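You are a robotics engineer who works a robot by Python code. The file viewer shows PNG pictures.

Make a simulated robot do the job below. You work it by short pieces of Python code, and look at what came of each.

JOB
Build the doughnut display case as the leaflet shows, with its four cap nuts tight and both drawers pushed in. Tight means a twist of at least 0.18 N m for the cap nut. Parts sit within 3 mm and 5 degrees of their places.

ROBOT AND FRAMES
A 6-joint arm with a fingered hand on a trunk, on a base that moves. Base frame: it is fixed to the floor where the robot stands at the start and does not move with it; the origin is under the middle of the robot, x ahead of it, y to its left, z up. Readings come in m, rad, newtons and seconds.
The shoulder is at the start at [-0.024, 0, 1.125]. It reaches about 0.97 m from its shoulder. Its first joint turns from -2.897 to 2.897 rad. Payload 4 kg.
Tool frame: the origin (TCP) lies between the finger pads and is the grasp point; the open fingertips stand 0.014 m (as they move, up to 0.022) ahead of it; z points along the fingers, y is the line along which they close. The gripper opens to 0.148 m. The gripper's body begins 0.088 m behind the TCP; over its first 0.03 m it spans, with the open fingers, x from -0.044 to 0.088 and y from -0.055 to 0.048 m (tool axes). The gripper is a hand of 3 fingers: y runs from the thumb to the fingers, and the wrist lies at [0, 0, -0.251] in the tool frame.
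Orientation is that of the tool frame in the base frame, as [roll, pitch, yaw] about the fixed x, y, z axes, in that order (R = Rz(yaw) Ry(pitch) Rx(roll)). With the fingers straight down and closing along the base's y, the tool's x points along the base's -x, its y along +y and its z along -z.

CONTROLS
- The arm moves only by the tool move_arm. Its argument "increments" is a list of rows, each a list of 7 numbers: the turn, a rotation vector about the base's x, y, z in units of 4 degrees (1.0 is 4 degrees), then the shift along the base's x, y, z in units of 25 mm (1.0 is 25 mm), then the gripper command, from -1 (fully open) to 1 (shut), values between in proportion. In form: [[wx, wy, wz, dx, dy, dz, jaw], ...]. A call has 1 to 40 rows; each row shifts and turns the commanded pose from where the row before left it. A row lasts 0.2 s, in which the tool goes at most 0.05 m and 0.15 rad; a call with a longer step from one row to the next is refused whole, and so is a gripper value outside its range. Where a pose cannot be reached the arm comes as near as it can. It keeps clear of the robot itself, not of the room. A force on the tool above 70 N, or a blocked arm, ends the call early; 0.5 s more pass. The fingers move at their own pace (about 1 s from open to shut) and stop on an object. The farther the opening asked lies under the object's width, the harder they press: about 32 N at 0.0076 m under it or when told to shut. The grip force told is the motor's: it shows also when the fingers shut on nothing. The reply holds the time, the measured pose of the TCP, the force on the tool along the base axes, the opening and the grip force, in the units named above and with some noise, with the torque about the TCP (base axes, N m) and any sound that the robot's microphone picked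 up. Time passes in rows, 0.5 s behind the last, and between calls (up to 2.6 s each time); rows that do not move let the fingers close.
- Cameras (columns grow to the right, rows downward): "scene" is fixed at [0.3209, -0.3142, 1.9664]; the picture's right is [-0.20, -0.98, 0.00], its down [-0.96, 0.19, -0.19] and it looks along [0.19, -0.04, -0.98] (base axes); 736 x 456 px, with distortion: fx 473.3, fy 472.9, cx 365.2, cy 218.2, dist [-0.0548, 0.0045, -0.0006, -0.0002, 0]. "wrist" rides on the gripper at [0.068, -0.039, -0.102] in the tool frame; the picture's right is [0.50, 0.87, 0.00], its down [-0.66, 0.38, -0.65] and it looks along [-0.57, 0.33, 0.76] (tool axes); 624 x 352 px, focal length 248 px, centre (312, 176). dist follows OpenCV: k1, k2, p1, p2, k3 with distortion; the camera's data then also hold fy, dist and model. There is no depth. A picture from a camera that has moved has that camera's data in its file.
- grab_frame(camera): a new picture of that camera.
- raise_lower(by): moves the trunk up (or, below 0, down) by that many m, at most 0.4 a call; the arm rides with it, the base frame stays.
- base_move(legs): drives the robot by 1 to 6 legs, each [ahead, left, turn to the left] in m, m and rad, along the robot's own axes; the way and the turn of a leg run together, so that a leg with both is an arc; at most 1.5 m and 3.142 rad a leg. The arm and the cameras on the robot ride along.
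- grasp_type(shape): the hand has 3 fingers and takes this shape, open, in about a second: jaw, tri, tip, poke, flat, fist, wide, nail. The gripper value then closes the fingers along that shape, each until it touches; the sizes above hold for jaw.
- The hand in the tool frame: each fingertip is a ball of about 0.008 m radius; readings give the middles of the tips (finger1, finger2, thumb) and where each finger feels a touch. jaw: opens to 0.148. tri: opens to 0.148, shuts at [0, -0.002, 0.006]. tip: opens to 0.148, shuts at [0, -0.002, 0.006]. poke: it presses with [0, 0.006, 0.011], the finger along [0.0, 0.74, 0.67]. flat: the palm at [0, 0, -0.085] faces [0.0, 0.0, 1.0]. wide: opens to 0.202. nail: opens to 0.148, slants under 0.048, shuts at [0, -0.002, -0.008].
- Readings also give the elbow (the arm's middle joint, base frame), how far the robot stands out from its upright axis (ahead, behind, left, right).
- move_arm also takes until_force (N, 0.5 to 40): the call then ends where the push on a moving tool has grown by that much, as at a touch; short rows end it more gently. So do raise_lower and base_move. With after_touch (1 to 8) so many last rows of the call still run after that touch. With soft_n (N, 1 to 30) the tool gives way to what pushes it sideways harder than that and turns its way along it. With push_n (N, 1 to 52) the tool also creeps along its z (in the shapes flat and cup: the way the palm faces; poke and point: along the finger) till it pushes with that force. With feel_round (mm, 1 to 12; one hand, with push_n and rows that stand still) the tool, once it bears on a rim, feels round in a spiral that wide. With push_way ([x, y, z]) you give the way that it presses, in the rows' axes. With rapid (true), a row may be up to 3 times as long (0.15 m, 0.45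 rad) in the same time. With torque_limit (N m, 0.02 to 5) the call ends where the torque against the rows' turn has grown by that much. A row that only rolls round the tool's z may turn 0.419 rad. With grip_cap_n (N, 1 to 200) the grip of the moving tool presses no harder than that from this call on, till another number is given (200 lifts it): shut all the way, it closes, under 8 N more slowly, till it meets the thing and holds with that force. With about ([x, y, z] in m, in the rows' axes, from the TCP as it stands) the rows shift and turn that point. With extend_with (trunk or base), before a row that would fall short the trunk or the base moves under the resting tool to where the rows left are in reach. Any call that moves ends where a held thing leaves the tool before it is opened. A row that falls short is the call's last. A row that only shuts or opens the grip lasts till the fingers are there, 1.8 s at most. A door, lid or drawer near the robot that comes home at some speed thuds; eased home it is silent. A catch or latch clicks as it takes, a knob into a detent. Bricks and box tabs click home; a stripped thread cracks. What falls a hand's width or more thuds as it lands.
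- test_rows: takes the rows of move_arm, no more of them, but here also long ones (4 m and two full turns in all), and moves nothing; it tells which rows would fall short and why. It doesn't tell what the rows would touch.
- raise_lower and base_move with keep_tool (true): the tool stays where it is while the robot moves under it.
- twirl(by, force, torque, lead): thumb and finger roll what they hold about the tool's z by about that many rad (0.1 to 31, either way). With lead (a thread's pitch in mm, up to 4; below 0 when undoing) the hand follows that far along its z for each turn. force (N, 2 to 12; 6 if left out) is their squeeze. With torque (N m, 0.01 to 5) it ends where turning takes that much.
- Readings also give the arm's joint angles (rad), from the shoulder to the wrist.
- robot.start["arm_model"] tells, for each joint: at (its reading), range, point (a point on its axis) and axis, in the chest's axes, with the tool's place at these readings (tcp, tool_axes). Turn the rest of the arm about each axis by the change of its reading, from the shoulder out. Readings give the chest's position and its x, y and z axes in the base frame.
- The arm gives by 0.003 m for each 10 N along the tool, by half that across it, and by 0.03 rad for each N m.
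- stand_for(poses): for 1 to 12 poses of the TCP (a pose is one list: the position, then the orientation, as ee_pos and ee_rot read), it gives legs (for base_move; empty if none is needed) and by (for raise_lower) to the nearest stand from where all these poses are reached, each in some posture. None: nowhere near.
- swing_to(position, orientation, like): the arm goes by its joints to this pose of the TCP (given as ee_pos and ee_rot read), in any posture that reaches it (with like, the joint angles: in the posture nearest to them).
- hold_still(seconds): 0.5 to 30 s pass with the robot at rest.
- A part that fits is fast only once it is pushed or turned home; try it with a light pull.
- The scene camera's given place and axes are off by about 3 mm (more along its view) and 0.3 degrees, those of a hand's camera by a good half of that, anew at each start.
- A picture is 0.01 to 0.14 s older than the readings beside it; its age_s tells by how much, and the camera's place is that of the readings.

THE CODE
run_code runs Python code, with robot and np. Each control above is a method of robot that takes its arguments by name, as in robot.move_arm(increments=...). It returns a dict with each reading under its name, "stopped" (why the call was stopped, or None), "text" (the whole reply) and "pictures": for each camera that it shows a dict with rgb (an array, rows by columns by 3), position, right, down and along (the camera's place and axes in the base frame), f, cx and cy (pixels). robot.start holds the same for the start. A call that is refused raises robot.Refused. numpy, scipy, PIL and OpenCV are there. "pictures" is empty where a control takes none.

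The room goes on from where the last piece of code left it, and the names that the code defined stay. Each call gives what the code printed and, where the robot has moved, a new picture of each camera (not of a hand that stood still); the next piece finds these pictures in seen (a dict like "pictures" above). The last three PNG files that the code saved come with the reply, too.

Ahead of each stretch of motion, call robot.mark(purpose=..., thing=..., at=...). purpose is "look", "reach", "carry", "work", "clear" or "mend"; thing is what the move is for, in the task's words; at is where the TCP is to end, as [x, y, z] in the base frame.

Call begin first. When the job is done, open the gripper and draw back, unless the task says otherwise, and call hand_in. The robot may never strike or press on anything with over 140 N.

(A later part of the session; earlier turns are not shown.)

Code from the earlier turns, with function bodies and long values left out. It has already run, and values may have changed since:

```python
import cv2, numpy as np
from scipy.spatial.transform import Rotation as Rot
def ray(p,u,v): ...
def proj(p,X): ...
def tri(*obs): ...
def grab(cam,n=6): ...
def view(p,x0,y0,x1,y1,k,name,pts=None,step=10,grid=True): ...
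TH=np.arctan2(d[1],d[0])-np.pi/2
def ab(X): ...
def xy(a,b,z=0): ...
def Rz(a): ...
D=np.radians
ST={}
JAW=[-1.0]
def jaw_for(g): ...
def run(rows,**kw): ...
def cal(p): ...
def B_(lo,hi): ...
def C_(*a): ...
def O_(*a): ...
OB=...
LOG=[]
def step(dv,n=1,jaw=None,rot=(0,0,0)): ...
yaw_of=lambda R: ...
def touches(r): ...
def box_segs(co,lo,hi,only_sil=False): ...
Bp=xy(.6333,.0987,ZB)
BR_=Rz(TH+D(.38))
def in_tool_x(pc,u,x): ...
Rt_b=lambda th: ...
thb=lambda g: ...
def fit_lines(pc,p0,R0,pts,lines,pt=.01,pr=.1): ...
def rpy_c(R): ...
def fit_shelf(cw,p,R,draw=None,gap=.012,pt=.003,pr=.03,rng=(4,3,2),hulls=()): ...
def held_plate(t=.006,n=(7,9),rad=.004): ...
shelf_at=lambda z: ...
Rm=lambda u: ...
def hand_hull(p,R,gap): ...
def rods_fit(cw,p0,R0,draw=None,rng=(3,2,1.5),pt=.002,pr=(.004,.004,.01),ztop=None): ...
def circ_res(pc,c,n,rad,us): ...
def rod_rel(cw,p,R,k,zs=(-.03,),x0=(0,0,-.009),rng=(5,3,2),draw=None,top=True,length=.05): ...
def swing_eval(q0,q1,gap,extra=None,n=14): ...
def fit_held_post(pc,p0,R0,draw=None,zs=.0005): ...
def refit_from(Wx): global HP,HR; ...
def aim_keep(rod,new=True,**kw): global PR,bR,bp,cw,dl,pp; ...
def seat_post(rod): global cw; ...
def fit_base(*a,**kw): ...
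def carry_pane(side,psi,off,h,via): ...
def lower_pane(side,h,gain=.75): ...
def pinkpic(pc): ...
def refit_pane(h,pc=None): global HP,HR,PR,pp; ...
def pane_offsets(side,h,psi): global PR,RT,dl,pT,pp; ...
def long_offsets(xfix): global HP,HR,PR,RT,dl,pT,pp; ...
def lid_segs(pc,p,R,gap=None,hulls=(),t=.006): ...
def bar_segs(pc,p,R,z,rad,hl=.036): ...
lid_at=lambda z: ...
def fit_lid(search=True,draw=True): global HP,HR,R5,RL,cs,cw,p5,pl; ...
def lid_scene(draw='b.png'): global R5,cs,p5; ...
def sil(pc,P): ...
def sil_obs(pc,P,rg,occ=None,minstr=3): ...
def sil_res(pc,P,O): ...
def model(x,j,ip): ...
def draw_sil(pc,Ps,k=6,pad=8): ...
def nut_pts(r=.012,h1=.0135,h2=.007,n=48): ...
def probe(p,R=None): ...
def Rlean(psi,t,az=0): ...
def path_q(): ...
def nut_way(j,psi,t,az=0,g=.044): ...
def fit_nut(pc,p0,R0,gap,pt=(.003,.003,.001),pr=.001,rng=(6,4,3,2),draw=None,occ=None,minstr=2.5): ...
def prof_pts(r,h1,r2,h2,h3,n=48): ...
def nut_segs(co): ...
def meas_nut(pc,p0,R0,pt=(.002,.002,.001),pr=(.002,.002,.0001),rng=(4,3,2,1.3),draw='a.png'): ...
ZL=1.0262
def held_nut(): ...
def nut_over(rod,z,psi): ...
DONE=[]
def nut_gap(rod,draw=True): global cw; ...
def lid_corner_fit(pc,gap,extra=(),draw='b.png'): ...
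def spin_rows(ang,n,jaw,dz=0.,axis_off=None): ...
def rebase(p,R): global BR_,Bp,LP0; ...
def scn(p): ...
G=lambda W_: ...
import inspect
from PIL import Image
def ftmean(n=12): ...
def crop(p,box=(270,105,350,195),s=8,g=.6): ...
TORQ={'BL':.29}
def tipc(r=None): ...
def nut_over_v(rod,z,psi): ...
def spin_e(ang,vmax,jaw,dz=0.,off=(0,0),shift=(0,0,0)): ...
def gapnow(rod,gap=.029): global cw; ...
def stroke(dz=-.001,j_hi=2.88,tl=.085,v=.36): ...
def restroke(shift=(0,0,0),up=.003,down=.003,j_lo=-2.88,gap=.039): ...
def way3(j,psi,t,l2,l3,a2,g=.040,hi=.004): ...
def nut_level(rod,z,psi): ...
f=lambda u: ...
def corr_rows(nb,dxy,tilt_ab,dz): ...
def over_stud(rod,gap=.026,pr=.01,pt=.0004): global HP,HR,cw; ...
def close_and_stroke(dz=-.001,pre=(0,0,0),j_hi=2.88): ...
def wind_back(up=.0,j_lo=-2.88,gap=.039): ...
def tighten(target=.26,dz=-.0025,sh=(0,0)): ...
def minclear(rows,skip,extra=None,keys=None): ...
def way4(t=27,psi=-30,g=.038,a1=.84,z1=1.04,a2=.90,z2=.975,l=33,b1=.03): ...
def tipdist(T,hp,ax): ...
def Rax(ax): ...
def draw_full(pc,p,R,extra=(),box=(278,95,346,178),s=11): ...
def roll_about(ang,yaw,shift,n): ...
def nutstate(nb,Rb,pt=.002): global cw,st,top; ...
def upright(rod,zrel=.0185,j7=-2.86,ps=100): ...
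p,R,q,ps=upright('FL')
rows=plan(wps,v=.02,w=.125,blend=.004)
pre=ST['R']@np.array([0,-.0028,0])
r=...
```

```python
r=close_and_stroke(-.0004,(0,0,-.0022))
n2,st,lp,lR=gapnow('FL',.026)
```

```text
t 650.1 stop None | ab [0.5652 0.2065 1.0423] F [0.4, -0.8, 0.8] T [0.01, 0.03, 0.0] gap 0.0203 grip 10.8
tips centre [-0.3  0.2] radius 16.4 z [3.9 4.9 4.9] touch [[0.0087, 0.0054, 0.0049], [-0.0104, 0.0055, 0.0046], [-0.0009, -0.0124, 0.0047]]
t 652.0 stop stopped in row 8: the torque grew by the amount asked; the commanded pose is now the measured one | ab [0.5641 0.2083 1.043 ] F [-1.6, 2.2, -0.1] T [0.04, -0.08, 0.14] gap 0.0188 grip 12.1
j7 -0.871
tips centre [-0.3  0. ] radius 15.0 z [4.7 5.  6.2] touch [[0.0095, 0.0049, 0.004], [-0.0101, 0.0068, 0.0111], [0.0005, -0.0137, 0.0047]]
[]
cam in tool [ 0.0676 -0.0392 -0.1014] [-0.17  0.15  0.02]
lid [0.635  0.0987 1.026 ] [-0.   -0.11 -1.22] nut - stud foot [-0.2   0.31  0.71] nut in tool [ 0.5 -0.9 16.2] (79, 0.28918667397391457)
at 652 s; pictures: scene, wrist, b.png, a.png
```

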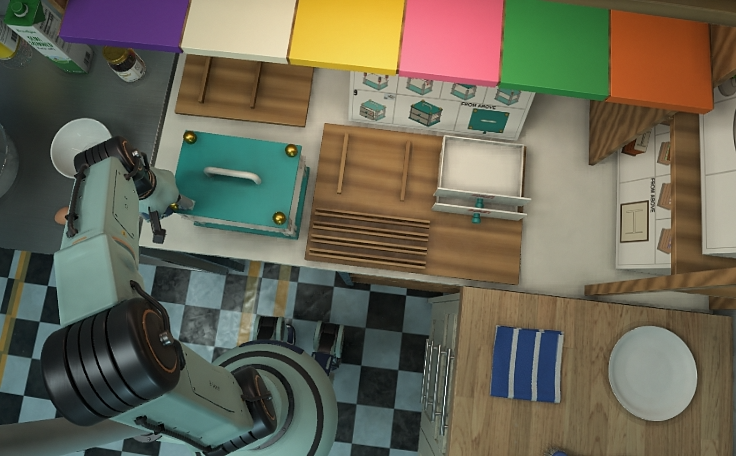

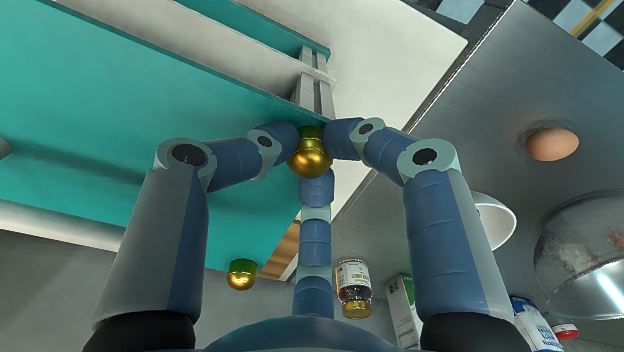

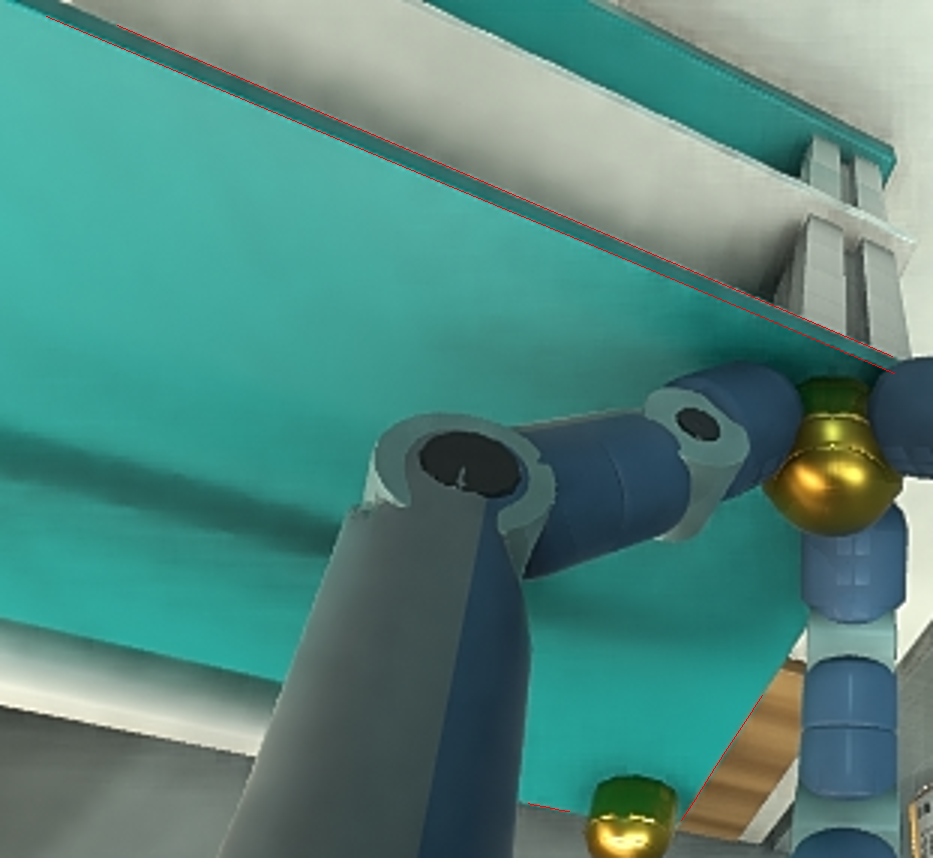

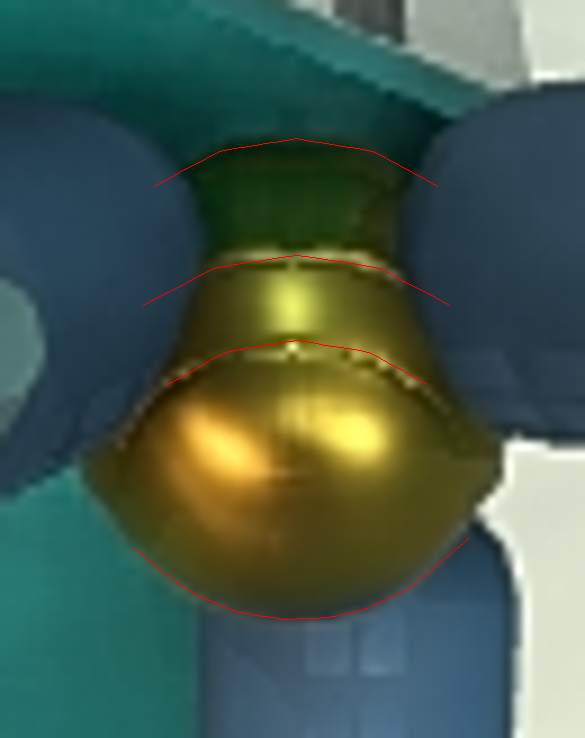

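```python
sh=ST['R']@np.array([-.0006,.0008,0]);sh[2]=.0015
r=run(step(sh,1,jaw_for(.037))+step([0,0,0],1,jaw_for(.034))+step([0,0,0],1,jaw_for(.012))+step([0,0,0],1,jaw_for(.012)),grip_cap_n=12);tipc()
print('tip heights over lid',((ST['p'][2]-np.array(r['fingertips'])[:,2]-ZL)*1e3).round(1))
```

```text
t 654.5 stop None | ab [0.5663 0.2082 1.0425] F [0.7, -0.7, 0.2] T [-0.04, 0.02, -0.01] gap 0.0238 grip 12.2
tips centre [-0.2 -0.1] radius 17.8 z [5.2 5.1 4.8] touch [[0.0115, 0.0056, 0.0032], [-0.0101, 0.0059, 0.0048], [0.0008, -0.0126, 0.0039]]
tip heights over lid [11.1 11.2 11.5]
at 655 s; pictures: scene, wrist
```

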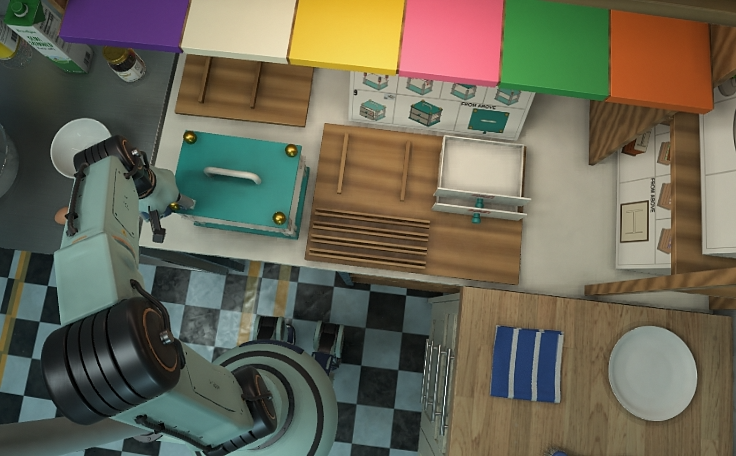

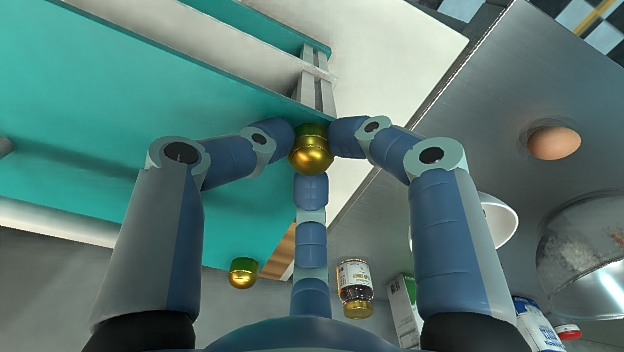

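```python
def tighten(target=.27,dz=-.0015,sh=(0,0)):
    r=run(step([sh[0],sh[1],dz],2)+step([0,0,0],2),grip_cap_n=22,until_force=12);c=tipc();T1=r['ft_torque'][2];F=np.array(r.get('mean force',r['ft_force']));print(F)
    F[2]=0;s2=F*.0003 if np.linalg.norm(F)>1.8 else F*0
    R_0=ST['R'].copy();lim=float(np.clip(target-max(T1,0),.12,.27))
    ang=min(1.0,2.95-ST['q'][6]);n=int(ang/.05)
    r=run(step(s2,2)+spin_rows(ang,n,JAW[0],0,ST['R']@np.r_[c*.5+[0,-.0004],0]),grip_cap_n=30,torque_limit=lim)
    print('limit',lim,r['text'].split('\n')[-1],'turned',Rot.from_matrix(ST['R']@R_0.T).as_rotvec().round(3));tipc();print(touches(r)[2:])
    print('tip heights over lid',((ST['p'][2]-np.array(r['fingertips'])[:,2]-ZL)*1e3).round(1));return r
r=tighten()
```

```text
t 655.6 stop None | ab [0.5675 0.2077 1.0421] F [0.4, 0.1, -0.2] T [0.0, -0.02, 0.01] gap 0.0236 grip 21.5
tips centre [ 0.9 -0.1] radius 17.0 z [5.2 4.7 3.8] touch [[0.0101, 0.0065, 0.0041], [-0.01, 0.0059, 0.0055], [0.0006, -0.0124, 0.0042]]
[1.45 0.87 0.12]
t 658.3 stop stopped in row 9: the torque grew by the amount asked; the commanded pose is now the measured one | ab [0.5687 0.2064 1.0416] F [2.2, -1.7, 0.7] T [0.02, 0.03, 0.24] gap 0.0234 grip 30.2
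limit 0.26 stopped in row 9: the torque grew by the amount asked; the commanded pose is now the measured one turned [-0.004 -0.004 -0.28 ]
tips centre [3.1 0.4] radius 16.9 z [5.  4.3 4.2] touch [[0.0135, 0.0048, 0.0041], [-0.0075, 0.0082, 0.004], [0.0021, -0.0119, 0.0037]]
[]
tip heights over lid [10.4 11.1 11.2]
at 658 s; pictures: scene, wrist
```

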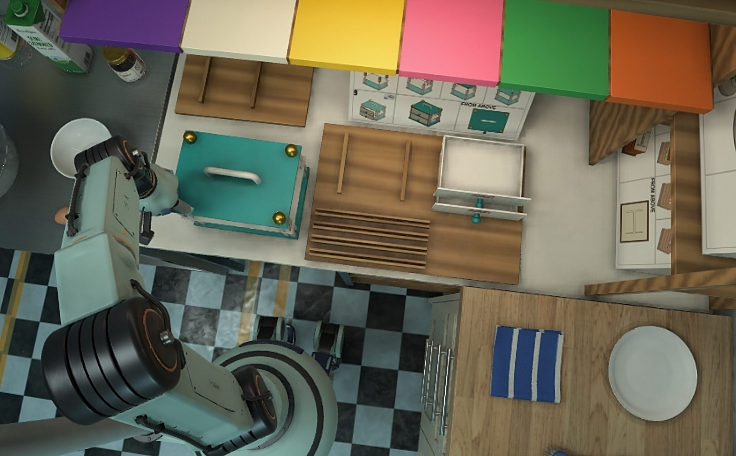

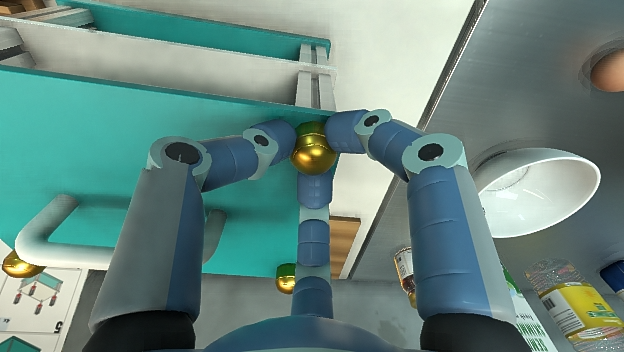

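```python
DONE.append('FL');TORQ['FL']=.26
n2,st,lp,lR=gapnow('FL',.024);rebase(lp,lR)
S0=grab('scene',16)
def cropi(p,box,s,g=1.):
    a=(np.clip(p['rgbf'][box[1]:box[3],box[0]:box[2]],0,255)/255)**g*255
    return Image.fromarray(a.astype(np.uint8)).resize(((box[2]-box[0])*s,(box[3]-box[1])*s),Image.BICUBIC)
cropi(S0,(420,122,545,232),9).save('a.png')
cropi(S0,(345,68,545,142),7).save('b.png')
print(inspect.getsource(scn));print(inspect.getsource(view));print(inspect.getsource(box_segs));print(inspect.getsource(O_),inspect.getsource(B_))
```

```text
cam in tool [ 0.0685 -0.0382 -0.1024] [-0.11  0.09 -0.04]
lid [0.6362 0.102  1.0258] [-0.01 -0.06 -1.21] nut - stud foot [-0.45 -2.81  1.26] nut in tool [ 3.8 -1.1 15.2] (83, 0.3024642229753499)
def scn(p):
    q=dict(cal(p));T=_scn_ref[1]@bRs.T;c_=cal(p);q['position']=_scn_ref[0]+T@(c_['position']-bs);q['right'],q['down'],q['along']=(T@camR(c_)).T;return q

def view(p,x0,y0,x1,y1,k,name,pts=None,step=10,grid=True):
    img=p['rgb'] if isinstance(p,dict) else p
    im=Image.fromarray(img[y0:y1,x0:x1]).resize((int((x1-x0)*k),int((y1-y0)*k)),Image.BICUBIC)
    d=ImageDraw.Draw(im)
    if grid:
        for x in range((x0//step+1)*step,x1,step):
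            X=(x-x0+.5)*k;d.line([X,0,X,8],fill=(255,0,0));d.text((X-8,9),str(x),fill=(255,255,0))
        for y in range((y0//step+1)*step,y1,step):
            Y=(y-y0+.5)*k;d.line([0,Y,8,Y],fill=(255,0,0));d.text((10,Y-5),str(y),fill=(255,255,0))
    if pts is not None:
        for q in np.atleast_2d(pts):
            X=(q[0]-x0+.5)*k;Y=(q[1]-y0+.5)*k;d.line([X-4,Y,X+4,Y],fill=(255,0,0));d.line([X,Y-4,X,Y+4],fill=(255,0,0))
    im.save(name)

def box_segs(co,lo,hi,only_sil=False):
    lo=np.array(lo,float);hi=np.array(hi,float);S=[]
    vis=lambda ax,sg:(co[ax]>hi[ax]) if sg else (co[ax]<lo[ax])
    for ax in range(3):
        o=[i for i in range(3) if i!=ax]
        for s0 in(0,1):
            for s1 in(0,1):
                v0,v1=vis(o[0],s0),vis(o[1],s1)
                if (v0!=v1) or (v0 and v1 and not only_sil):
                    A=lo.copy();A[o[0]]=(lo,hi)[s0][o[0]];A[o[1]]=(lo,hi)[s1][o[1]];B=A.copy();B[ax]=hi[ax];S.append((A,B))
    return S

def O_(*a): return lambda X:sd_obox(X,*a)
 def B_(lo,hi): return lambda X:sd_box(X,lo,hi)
at 658 s; pictures: a.png, b.png
```

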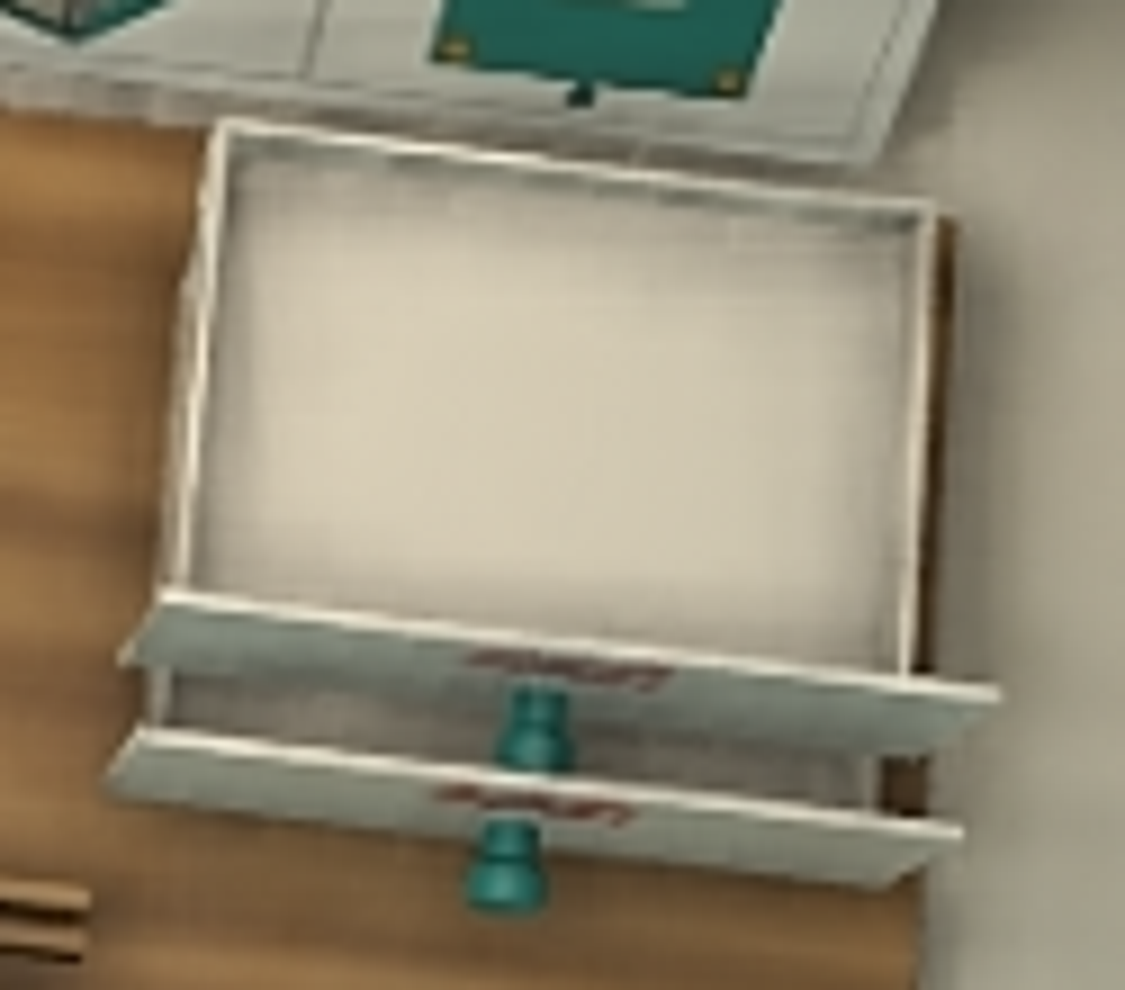

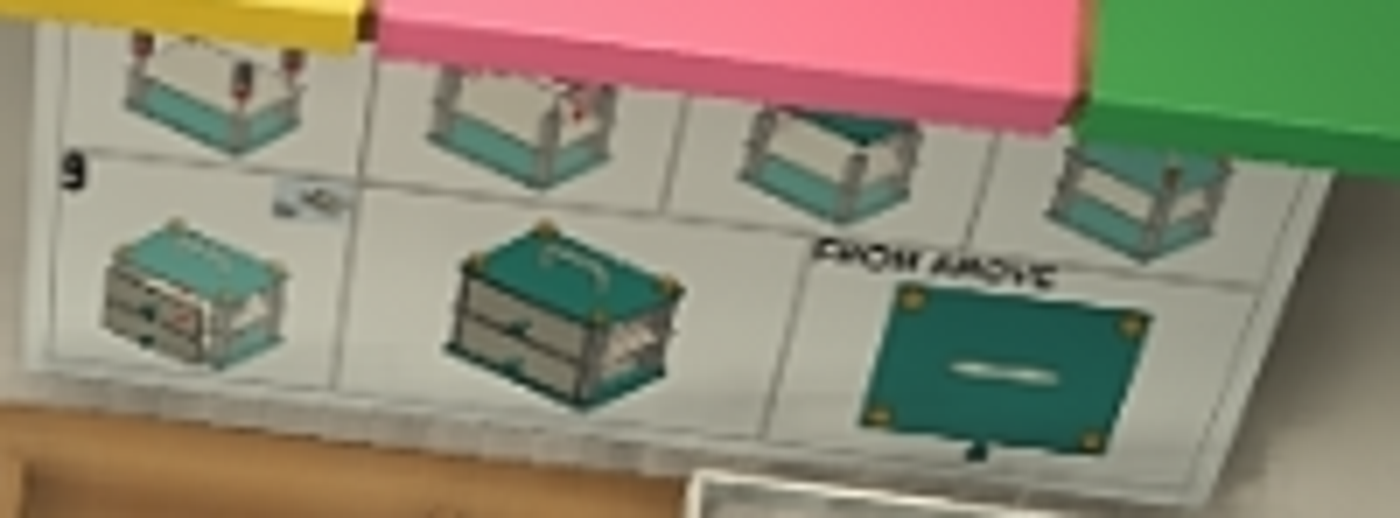

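```python
rebase(xy(.635,.099,ZL),Rz(TH+D(-1.28)) if abs(yaw_of(Rz(TH)))<.01 else lR);print(ab(Bp),yaw_of(BR_))
K=xy(.655,-.427,.92);C=[]
for i,p_ in enumerate(LOG):
    if 'dist' in p_: continue
    pc_=cal(p_);v_=K-pc_['position']
    if v_@pc_['along']<.02: continue
    u_=proj(pc_,K)
    if 15<u_[0]<609 and 10<u_[1]<342: C.append(i);print(i,u_.round(0),round(np.linalg.norm(v_),3),ab(pc_['position']))
```

```text
[0.635 0.099 0.872] -1.2799999999999967
0 [196. 285.] 0.657 [0.6237 0.1758 1.1789]
2 [463. 115.] 0.203 [ 0.5314 -0.47    1.075 ]
3 [491. 146.] 0.182 [ 0.5282 -0.4725  1.0422]
4 [248. 247.] 0.557 [0.5405 0.0306 1.2166]
5 [249. 256.] 0.583 [0.5219 0.0589 1.2135]
6 [234. 338.] 0.522 [0.5227 0.0587 1.0589]
8 [312. 215.] 0.186 [ 0.555  -0.3245  1.0384]
9 [192. 238.] 0.57 [0.6708 0.0621 1.2123]
10 [177. 234.] 0.564 [0.6564 0.0589 1.2061]
11 [140. 327.] 0.504 [0.657  0.0603 1.0505]
12 [249. 210.] 0.189 [ 0.5113 -0.4561  1.0401]
23 [341. 276.] 0.323 [ 0.4837 -0.1952  1.0659]
24 [343. 305.] 0.313 [ 0.4829 -0.1914  1.0344]
33 [166. 303.] 0.612 [0.6461 0.1507 1.1217]
34 [144. 311.] 0.611 [0.6724 0.1503 1.1192]
35 [138. 322.] 0.605 [0.6702 0.148  1.1061]
36 [141. 314.] 0.605 [0.6697 0.1501 1.0999]
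44 [ 84. 255.] 0.683 [0.6007 0.2336 1.0869]
45 [145. 231.] 0.656 [0.5285 0.2108 1.0049]
46 [152. 233.] 0.653 [0.529  0.21   0.9931]
47 [158. 233.] 0.652 [0.528  0.2097 0.9825]
48 [192. 240.] 0.65 [0.5276 0.2103 0.9081]
49 [341. 169.] 0.379 [ 0.4705 -0.2694  1.2112]
50 [543. 177.] 0.217 [ 0.4745 -0.4395  1.0392]
51 [244. 251.] 0.579 [0.5203 0.0566 1.2091]
52 [244. 251.] 0.579 [0.5203 0.0566 1.2091]
53 [243. 254.] 0.58 [0.5169 0.0573 1.2088]
54 [236. 297.] 0.541 [0.517  0.0584 1.1147]
55 [451. 222.] 0.22 [ 0.4874 -0.3498  1.0404]
56 [189. 243.] 0.567 [0.672  0.0582 1.2131]
57 [184. 243.] 0.567 [0.665  0.0589 1.2117]
58 [165. 290.] 0.524 [0.6669 0.0594 1.1158]
59 [183. 228.] 0.22 [ 0.4811 -0.3614  1.0386]
63 [161. 244.] 0.249 [ 0.4415 -0.3792  1.0384]
67 [287. 342.] 0.425 [ 0.4829 -0.0561  1.0346]
72 [266. 335.] 0.416 [ 0.5125 -0.054   1.0372]
77 [237. 309.] 0.332 [ 0.5772 -0.1249  1.0349]
78 [180. 266.] 0.66 [0.6465 0.1684 1.2055]
79 [168. 273.] 0.652 [0.6695 0.1656 1.191 ]
80 [166. 279.] 0.649 [0.6715 0.1678 1.1784]
81 [158. 295.] 0.639 [0.6724 0.1584 1.1761]
82 [147. 316.] 0.623 [0.6712 0.1645 1.1151]
83 [114. 290.] 0.334 [ 0.7018 -0.1157  1.0321]
84 [116. 288.] 0.332 [ 0.7012 -0.1181  1.0328]
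85 [206. 279.] 0.661 [0.5966 0.1697 1.1982]
86 [205. 277.] 0.653 [0.6024 0.168  1.1843]
87 [200. 284.] 0.649 [0.6026 0.1699 1.1699]
88 [197. 288.] 0.644 [0.6041 0.1685 1.1597]
89 [197. 288.] 0.644 [0.6041 0.1685 1.1597]
90 [151. 286.] 0.635 [0.68   0.1484 1.1877]
95 [606. 277.] 0.717 [0.7725 0.2441 1.1439]
99 [380. 327.] 0.744 [0.7398 0.2767 1.1445]
100 [381. 327.] 0.744 [0.738  0.2775 1.1437]
101 [600. 279.] 0.717 [0.7773 0.2431 1.1431]
102 [601. 279.] 0.716 [0.7744 0.243  1.1435]
113 [ 29. 208.] 0.51 [0.64   0.0308 1.1433]
116 [507. 251.] 0.523 [0.7705 0.0317 1.1429]
127 [ 34. 219.] 0.52 [0.4888 0.0127 1.1431]
at 658 s; pictures: none, as the robot has not moved
```

```python
def big(i,name,k=2,g=.8):
    Image.fromarray(((LOG[i]['rgbf']/255)**g*255).astype(np.uint8)).resize((624*k,352*k),Image.LANCZOS).save(name)
big(2,'a.png');big(8,'b.png');big(63,'c.png')
```

```text
at 658 s; pictures: a.png, b.png, c.png
```

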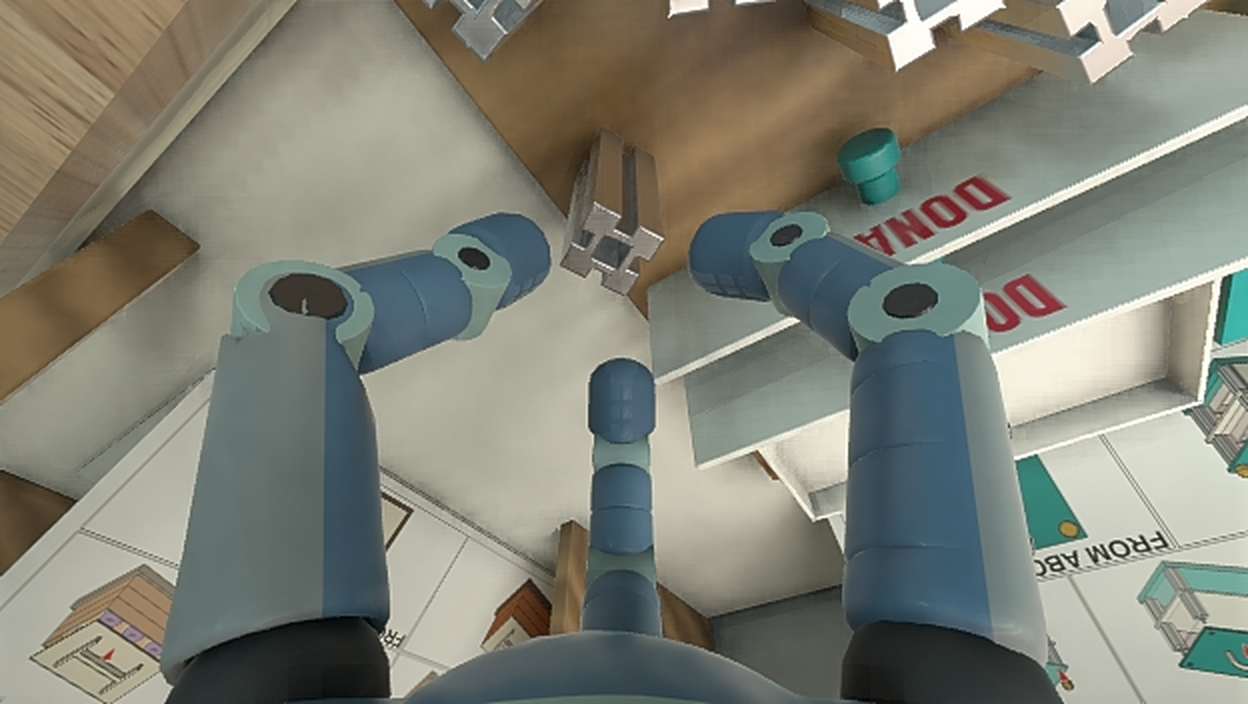

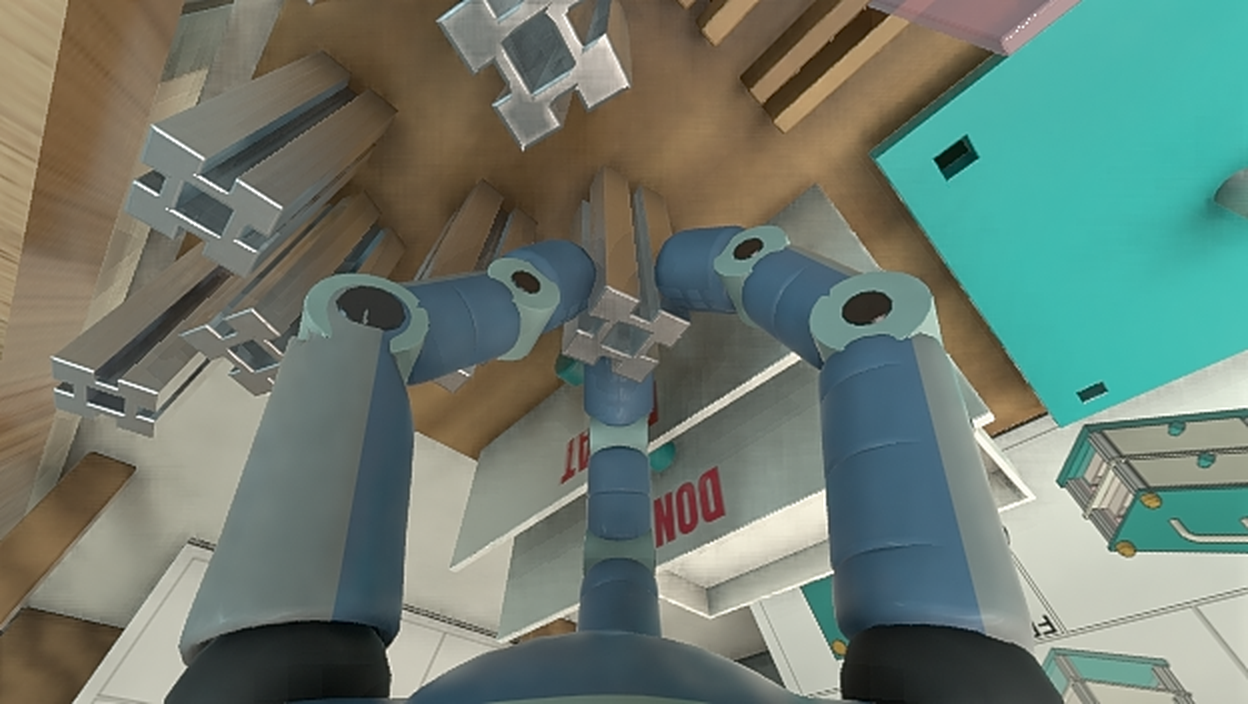

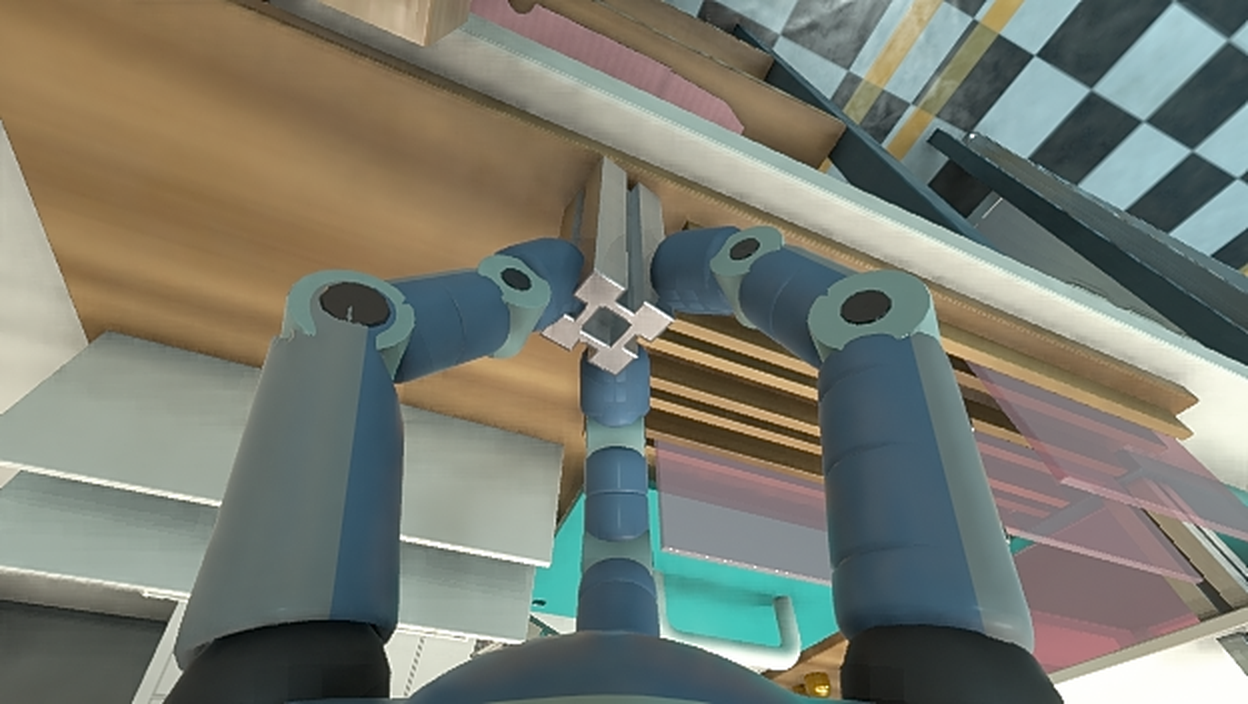

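```python
big(3,'a.png');big(83,'b.png');big(12,'c.png')
```

```text
at 658 s; pictures: a.png, b.png, c.png
```

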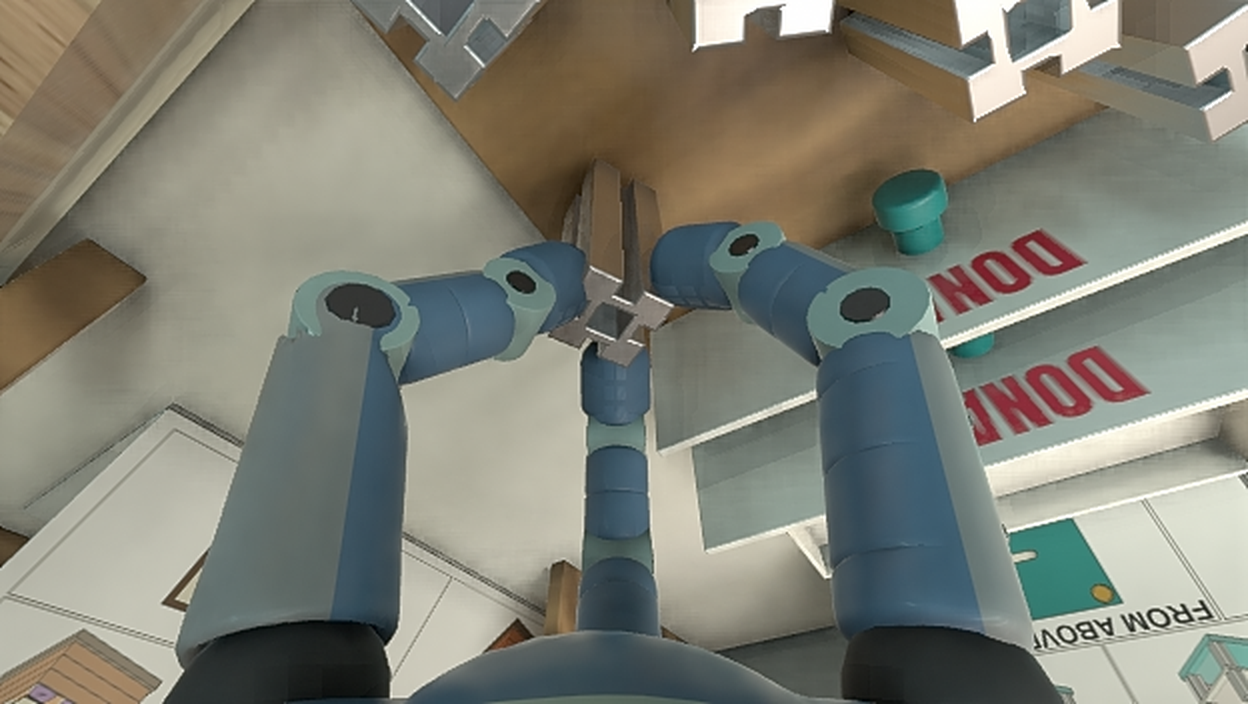

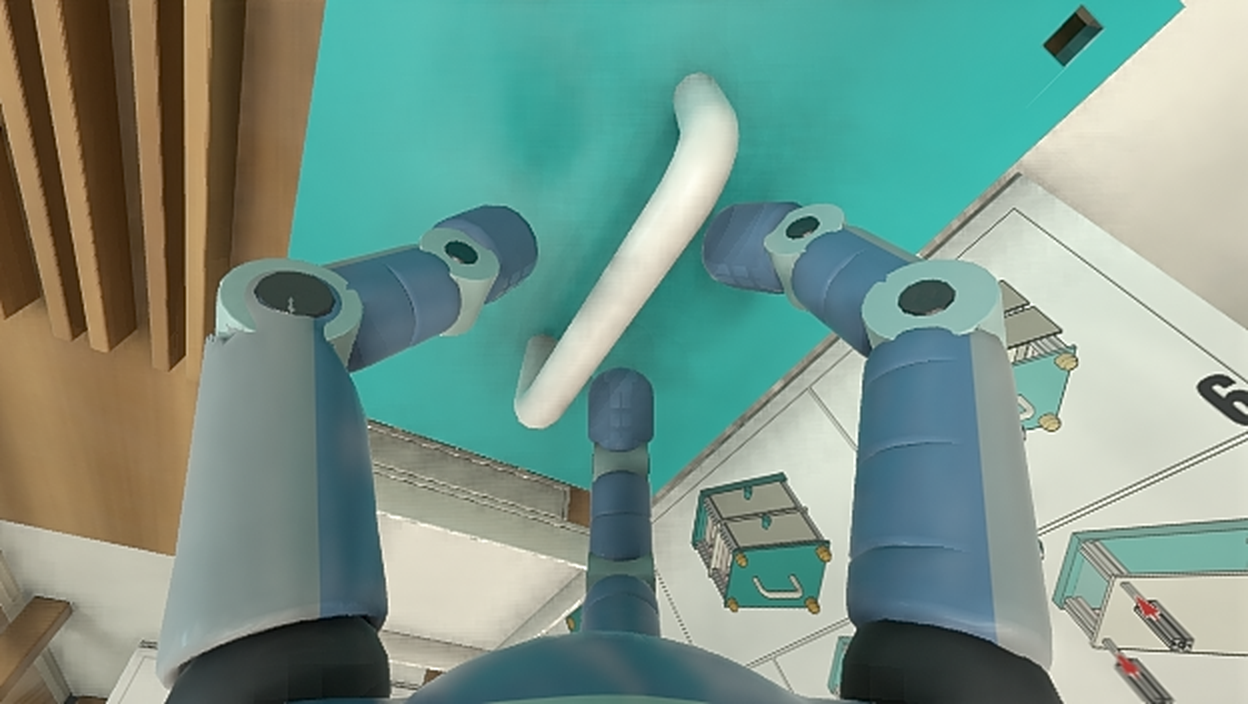

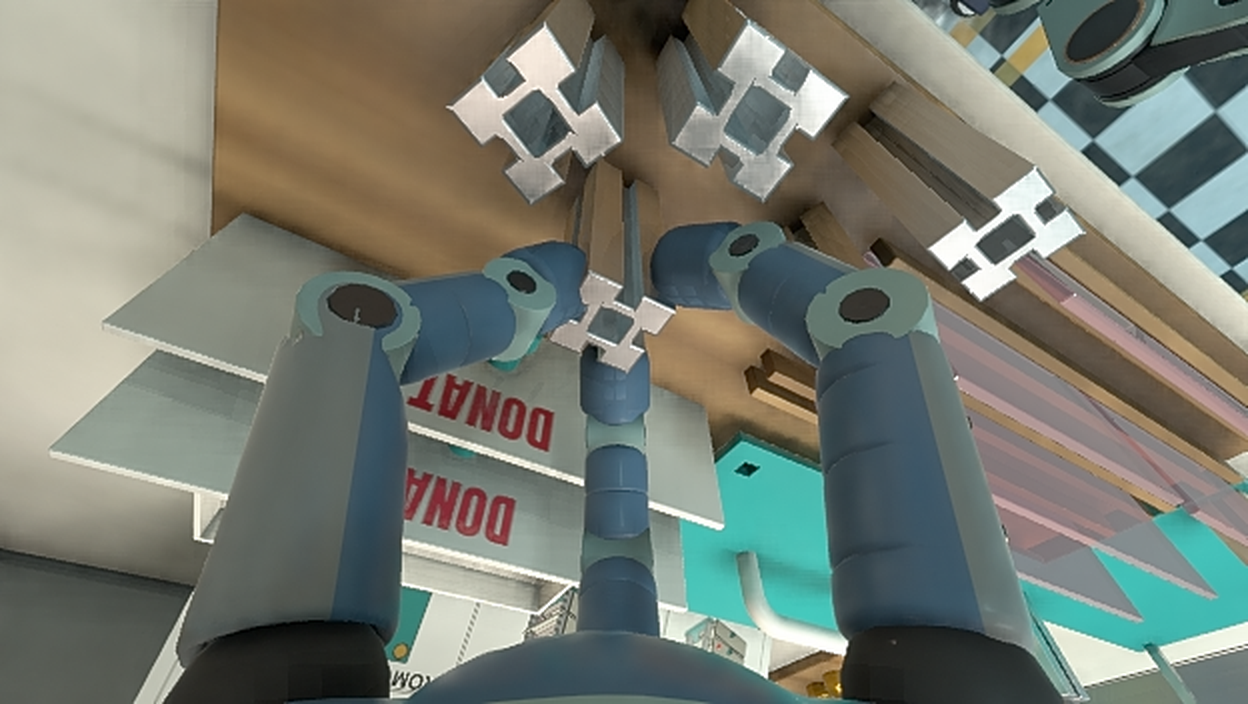

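```python
big(50,'a.png');big(113,'b.png');big(55,'c.png')
```

```text
at 658 s; pictures: a.png, b.png, c.png
```

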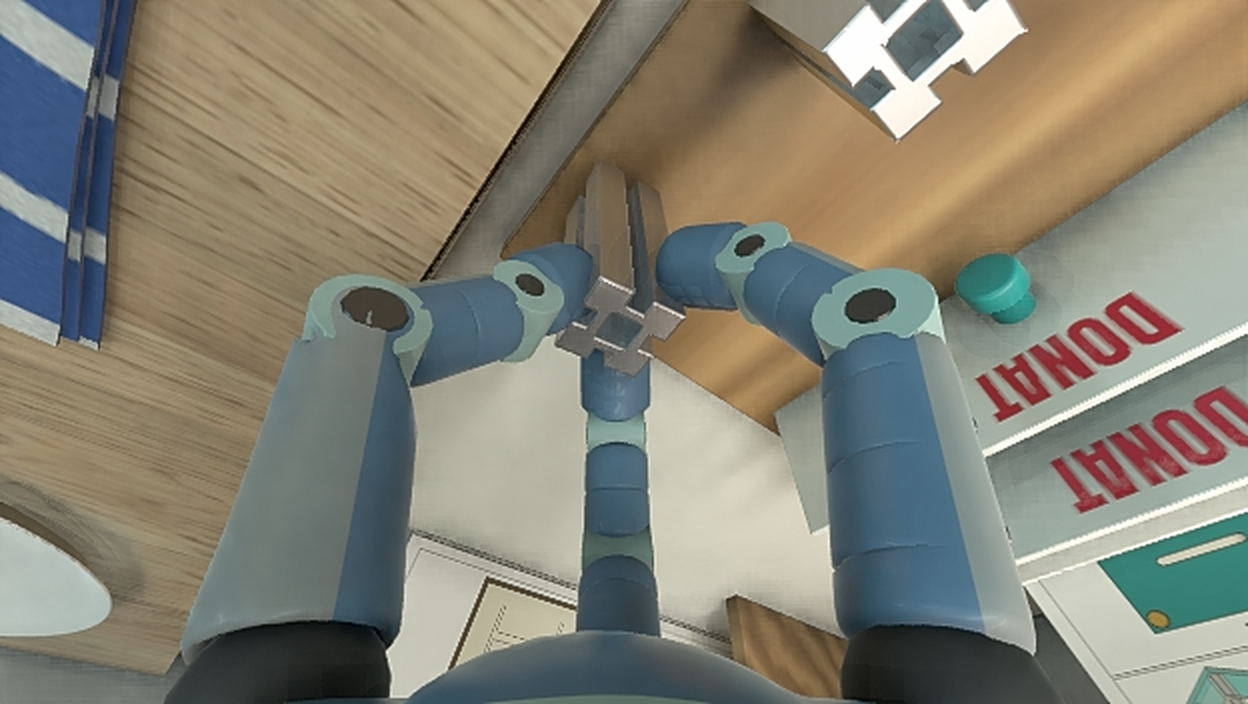

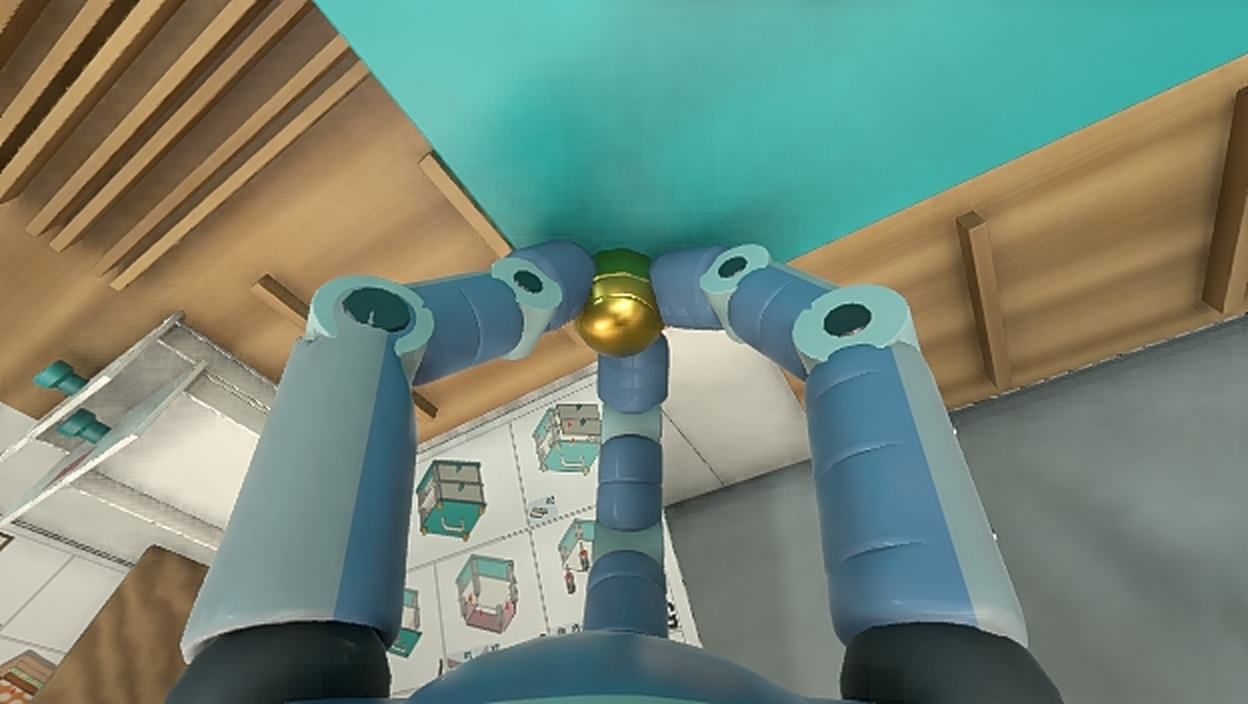

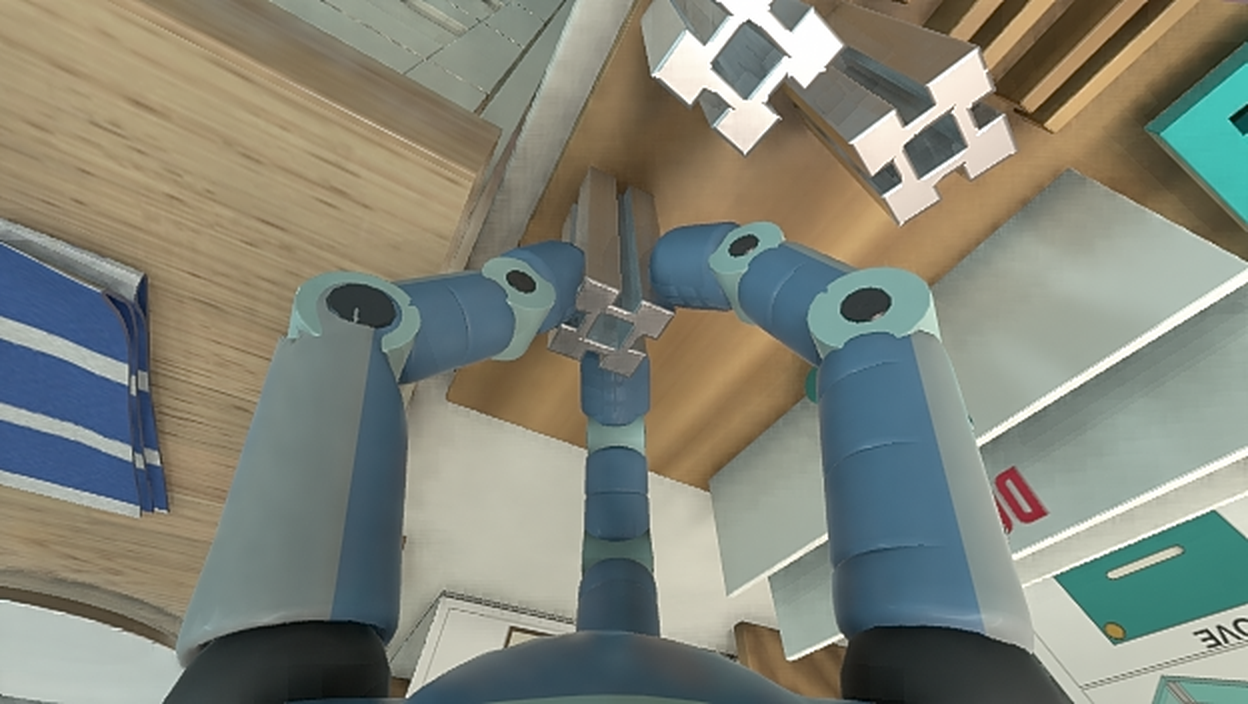

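```python
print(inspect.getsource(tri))
def T2(obs):
    A=np.zeros((3,3));b_=np.zeros(3);L=[]
    for i,(x,y) in obs:
        if i=='s': pc_=scn(S0);uv=(420+x/9-.5,122+y/9-.5);w=.15
        else: pc_=cal(LOG[i]);uv=(x/2-.5,y/2-.5);w=1
        d_=ray(pc_,*uv) if ray.__code__.co_argcount==3 else ray(pc_,uv);d_=d_/np.linalg.norm(d_);M=(np.eye(3)-np.outer(d_,d_))*w;A+=M;b_+=M@pc_['position'];L.append((pc_['position'],d_))
    X=np.linalg.solve(A,b_);return ab(X),[round(np.linalg.norm(np.cross(X-o,d_))*1e3,1) for o,d_ in L]
for nm,o in dict(
 Lbr=[(12,(243,214)),(8,(478,459)),(63,(106,332)),(55,(710,482)),(2,(648,287)),(50,(774,413)),('s',(887,888))],
 Lbl=[(12,(706,406)),(8,(818,184)),(63,(563,445)),(55,(1069,168)),('s',(105,780))],
 Ltr=[(12,(103,324)),(8,(451,568)),(55,(728,595)),(3,(660,452)),(50,(812,533)),('s',(958,838))],
 Ltl=[(12,(722,526)),(63,(551,564)),('s',(140,738))],
 Utr=[(12,(50,453)),(8,(498,639)),(55,(787,659)),(2,(697,467)),(3,(705,550)),('s',(998,700))],
 Utl=[(12,(686,609)),(63,(527,640)),(8,(995,417)),('s',(160,600))],
 Ubackl=[(8,(1033,497)),(2,(1190,412)),('s',(220,120))],
 Ubackr=[(8,(711,616)),(2,(815,519)),('s',(935,203))],
 knobface=[(2,(866,146)),(3,(908,191)),(50,(989,273))],
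).items(): print(nm,*T2(o))
```

```text
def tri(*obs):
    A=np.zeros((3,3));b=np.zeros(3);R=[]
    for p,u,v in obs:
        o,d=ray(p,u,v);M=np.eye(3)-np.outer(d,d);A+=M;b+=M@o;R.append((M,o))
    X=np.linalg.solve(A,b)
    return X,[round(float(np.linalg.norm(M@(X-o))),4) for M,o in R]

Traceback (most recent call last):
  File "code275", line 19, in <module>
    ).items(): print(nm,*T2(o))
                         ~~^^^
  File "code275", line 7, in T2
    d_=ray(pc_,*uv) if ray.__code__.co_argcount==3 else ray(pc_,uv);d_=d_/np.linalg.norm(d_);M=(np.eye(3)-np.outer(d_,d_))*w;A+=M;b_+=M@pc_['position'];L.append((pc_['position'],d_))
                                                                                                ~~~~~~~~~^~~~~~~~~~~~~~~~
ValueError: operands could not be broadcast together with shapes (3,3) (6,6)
at 658 s; pictures: none, as the robot has not moved
```

```python
def T2(obs):
    A=np.zeros((3,3));b_=np.zeros(3);L=[]
    for i,(x,y) in obs:
        if i=='s': pc_=scn(S0);uv=(420+x/9-.5,122+y/9-.5);w=.15
        else: pc_=cal(LOG[i]);uv=(x/2-.5,y/2-.5);w=1
        o,d_=ray(pc_,*uv);M=(np.eye(3)-np.outer(d_,d_))*w;A+=M;b_+=M@o;L.append((o,d_))
    X=np.linalg.solve(A,b_);return ab(X),[round(np.linalg.norm(np.cross(X-o,d_))*1e3,1) for o,d_ in L]
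for nm,o in dict(
 Lbr=[(12,(243,214)),(8,(478,459)),(63,(106,332)),(55,(710,482)),(2,(648,287)),(50,(774,413)),('s',(887,888))],
 Lbl=[(12,(706,406)),(8,(818,184)),(63,(563,445)),(55,(1069,168)),('s',(105,780))],
 Ltr=[(12,(103,324)),(8,(451,568)),(55,(728,595)),(3,(660,452)),(50,(812,533)),('s',(958,838))],
 Ltl=[(12,(722,526)),(63,(551,564)),('s',(140,738))],
 Utr=[(12,(50,453)),(8,(498,639)),(55,(787,659)),(2,(697,467)),(3,(705,550)),('s',(998,700))],
 Utl=[(12,(686,609)),(63,(527,640)),(8,(995,417)),('s',(160,600))],
 Ubackl=[(8,(1033,497)),(2,(1190,412)),('s',(220,120))],
 Ubackr=[(8,(711,616)),(2,(815,519)),('s',(935,203))],
 knobface=[(2,(866,146)),(3,(908,191)),(50,(989,273))],
).items(): print(nm,*T2(o))
```

```text
Lbr [ 0.6499 -0.5348  0.8736] [np.float64(0.9), np.float64(3.4), np.float64(1.3), np.float64(0.8), np.float64(1.6), np.float64(1.3), np.float64(2.8)]
Lbl [ 0.6535 -0.3277  0.8686] [np.float64(1.2), np.float64(0.4), np.float64(0.2), np.float64(0.2), np.float64(3.7)]
Ltr [ 0.6521 -0.5362  0.9353] [np.float64(0.4), np.float64(0.1), np.float64(0.3), np.float64(0.5), np.float64(0.1), np.float64(2.0)]
Ltl [ 0.654  -0.3275  0.934 ] [np.float64(0.4), np.float64(0.7), np.float64(2.0)]
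Utr [ 0.6818 -0.5358  0.9578] [np.float64(0.3), np.float64(0.3), np.float64(0.8), np.float64(1.1), np.float64(1.0), np.float64(1.8)]
Utl [ 0.6847 -0.3271  0.9563] [np.float64(0.5), np.float64(1.1), np.float64(1.6), np.float64(1.8)]
Ubackl [ 0.8309 -0.3386  0.9121] [np.float64(0.8), np.float64(1.2), np.float64(4.2)]
Ubackr [ 0.8252 -0.5242  0.9138] [np.float64(0.5), np.float64(0.8), np.float64(2.4)]
knobface [ 0.63   -0.4308  0.8915] [np.float64(0.3), np.float64(0.4), np.float64(0.2)]
at 658 s; pictures: none, as the robot has not moved
```

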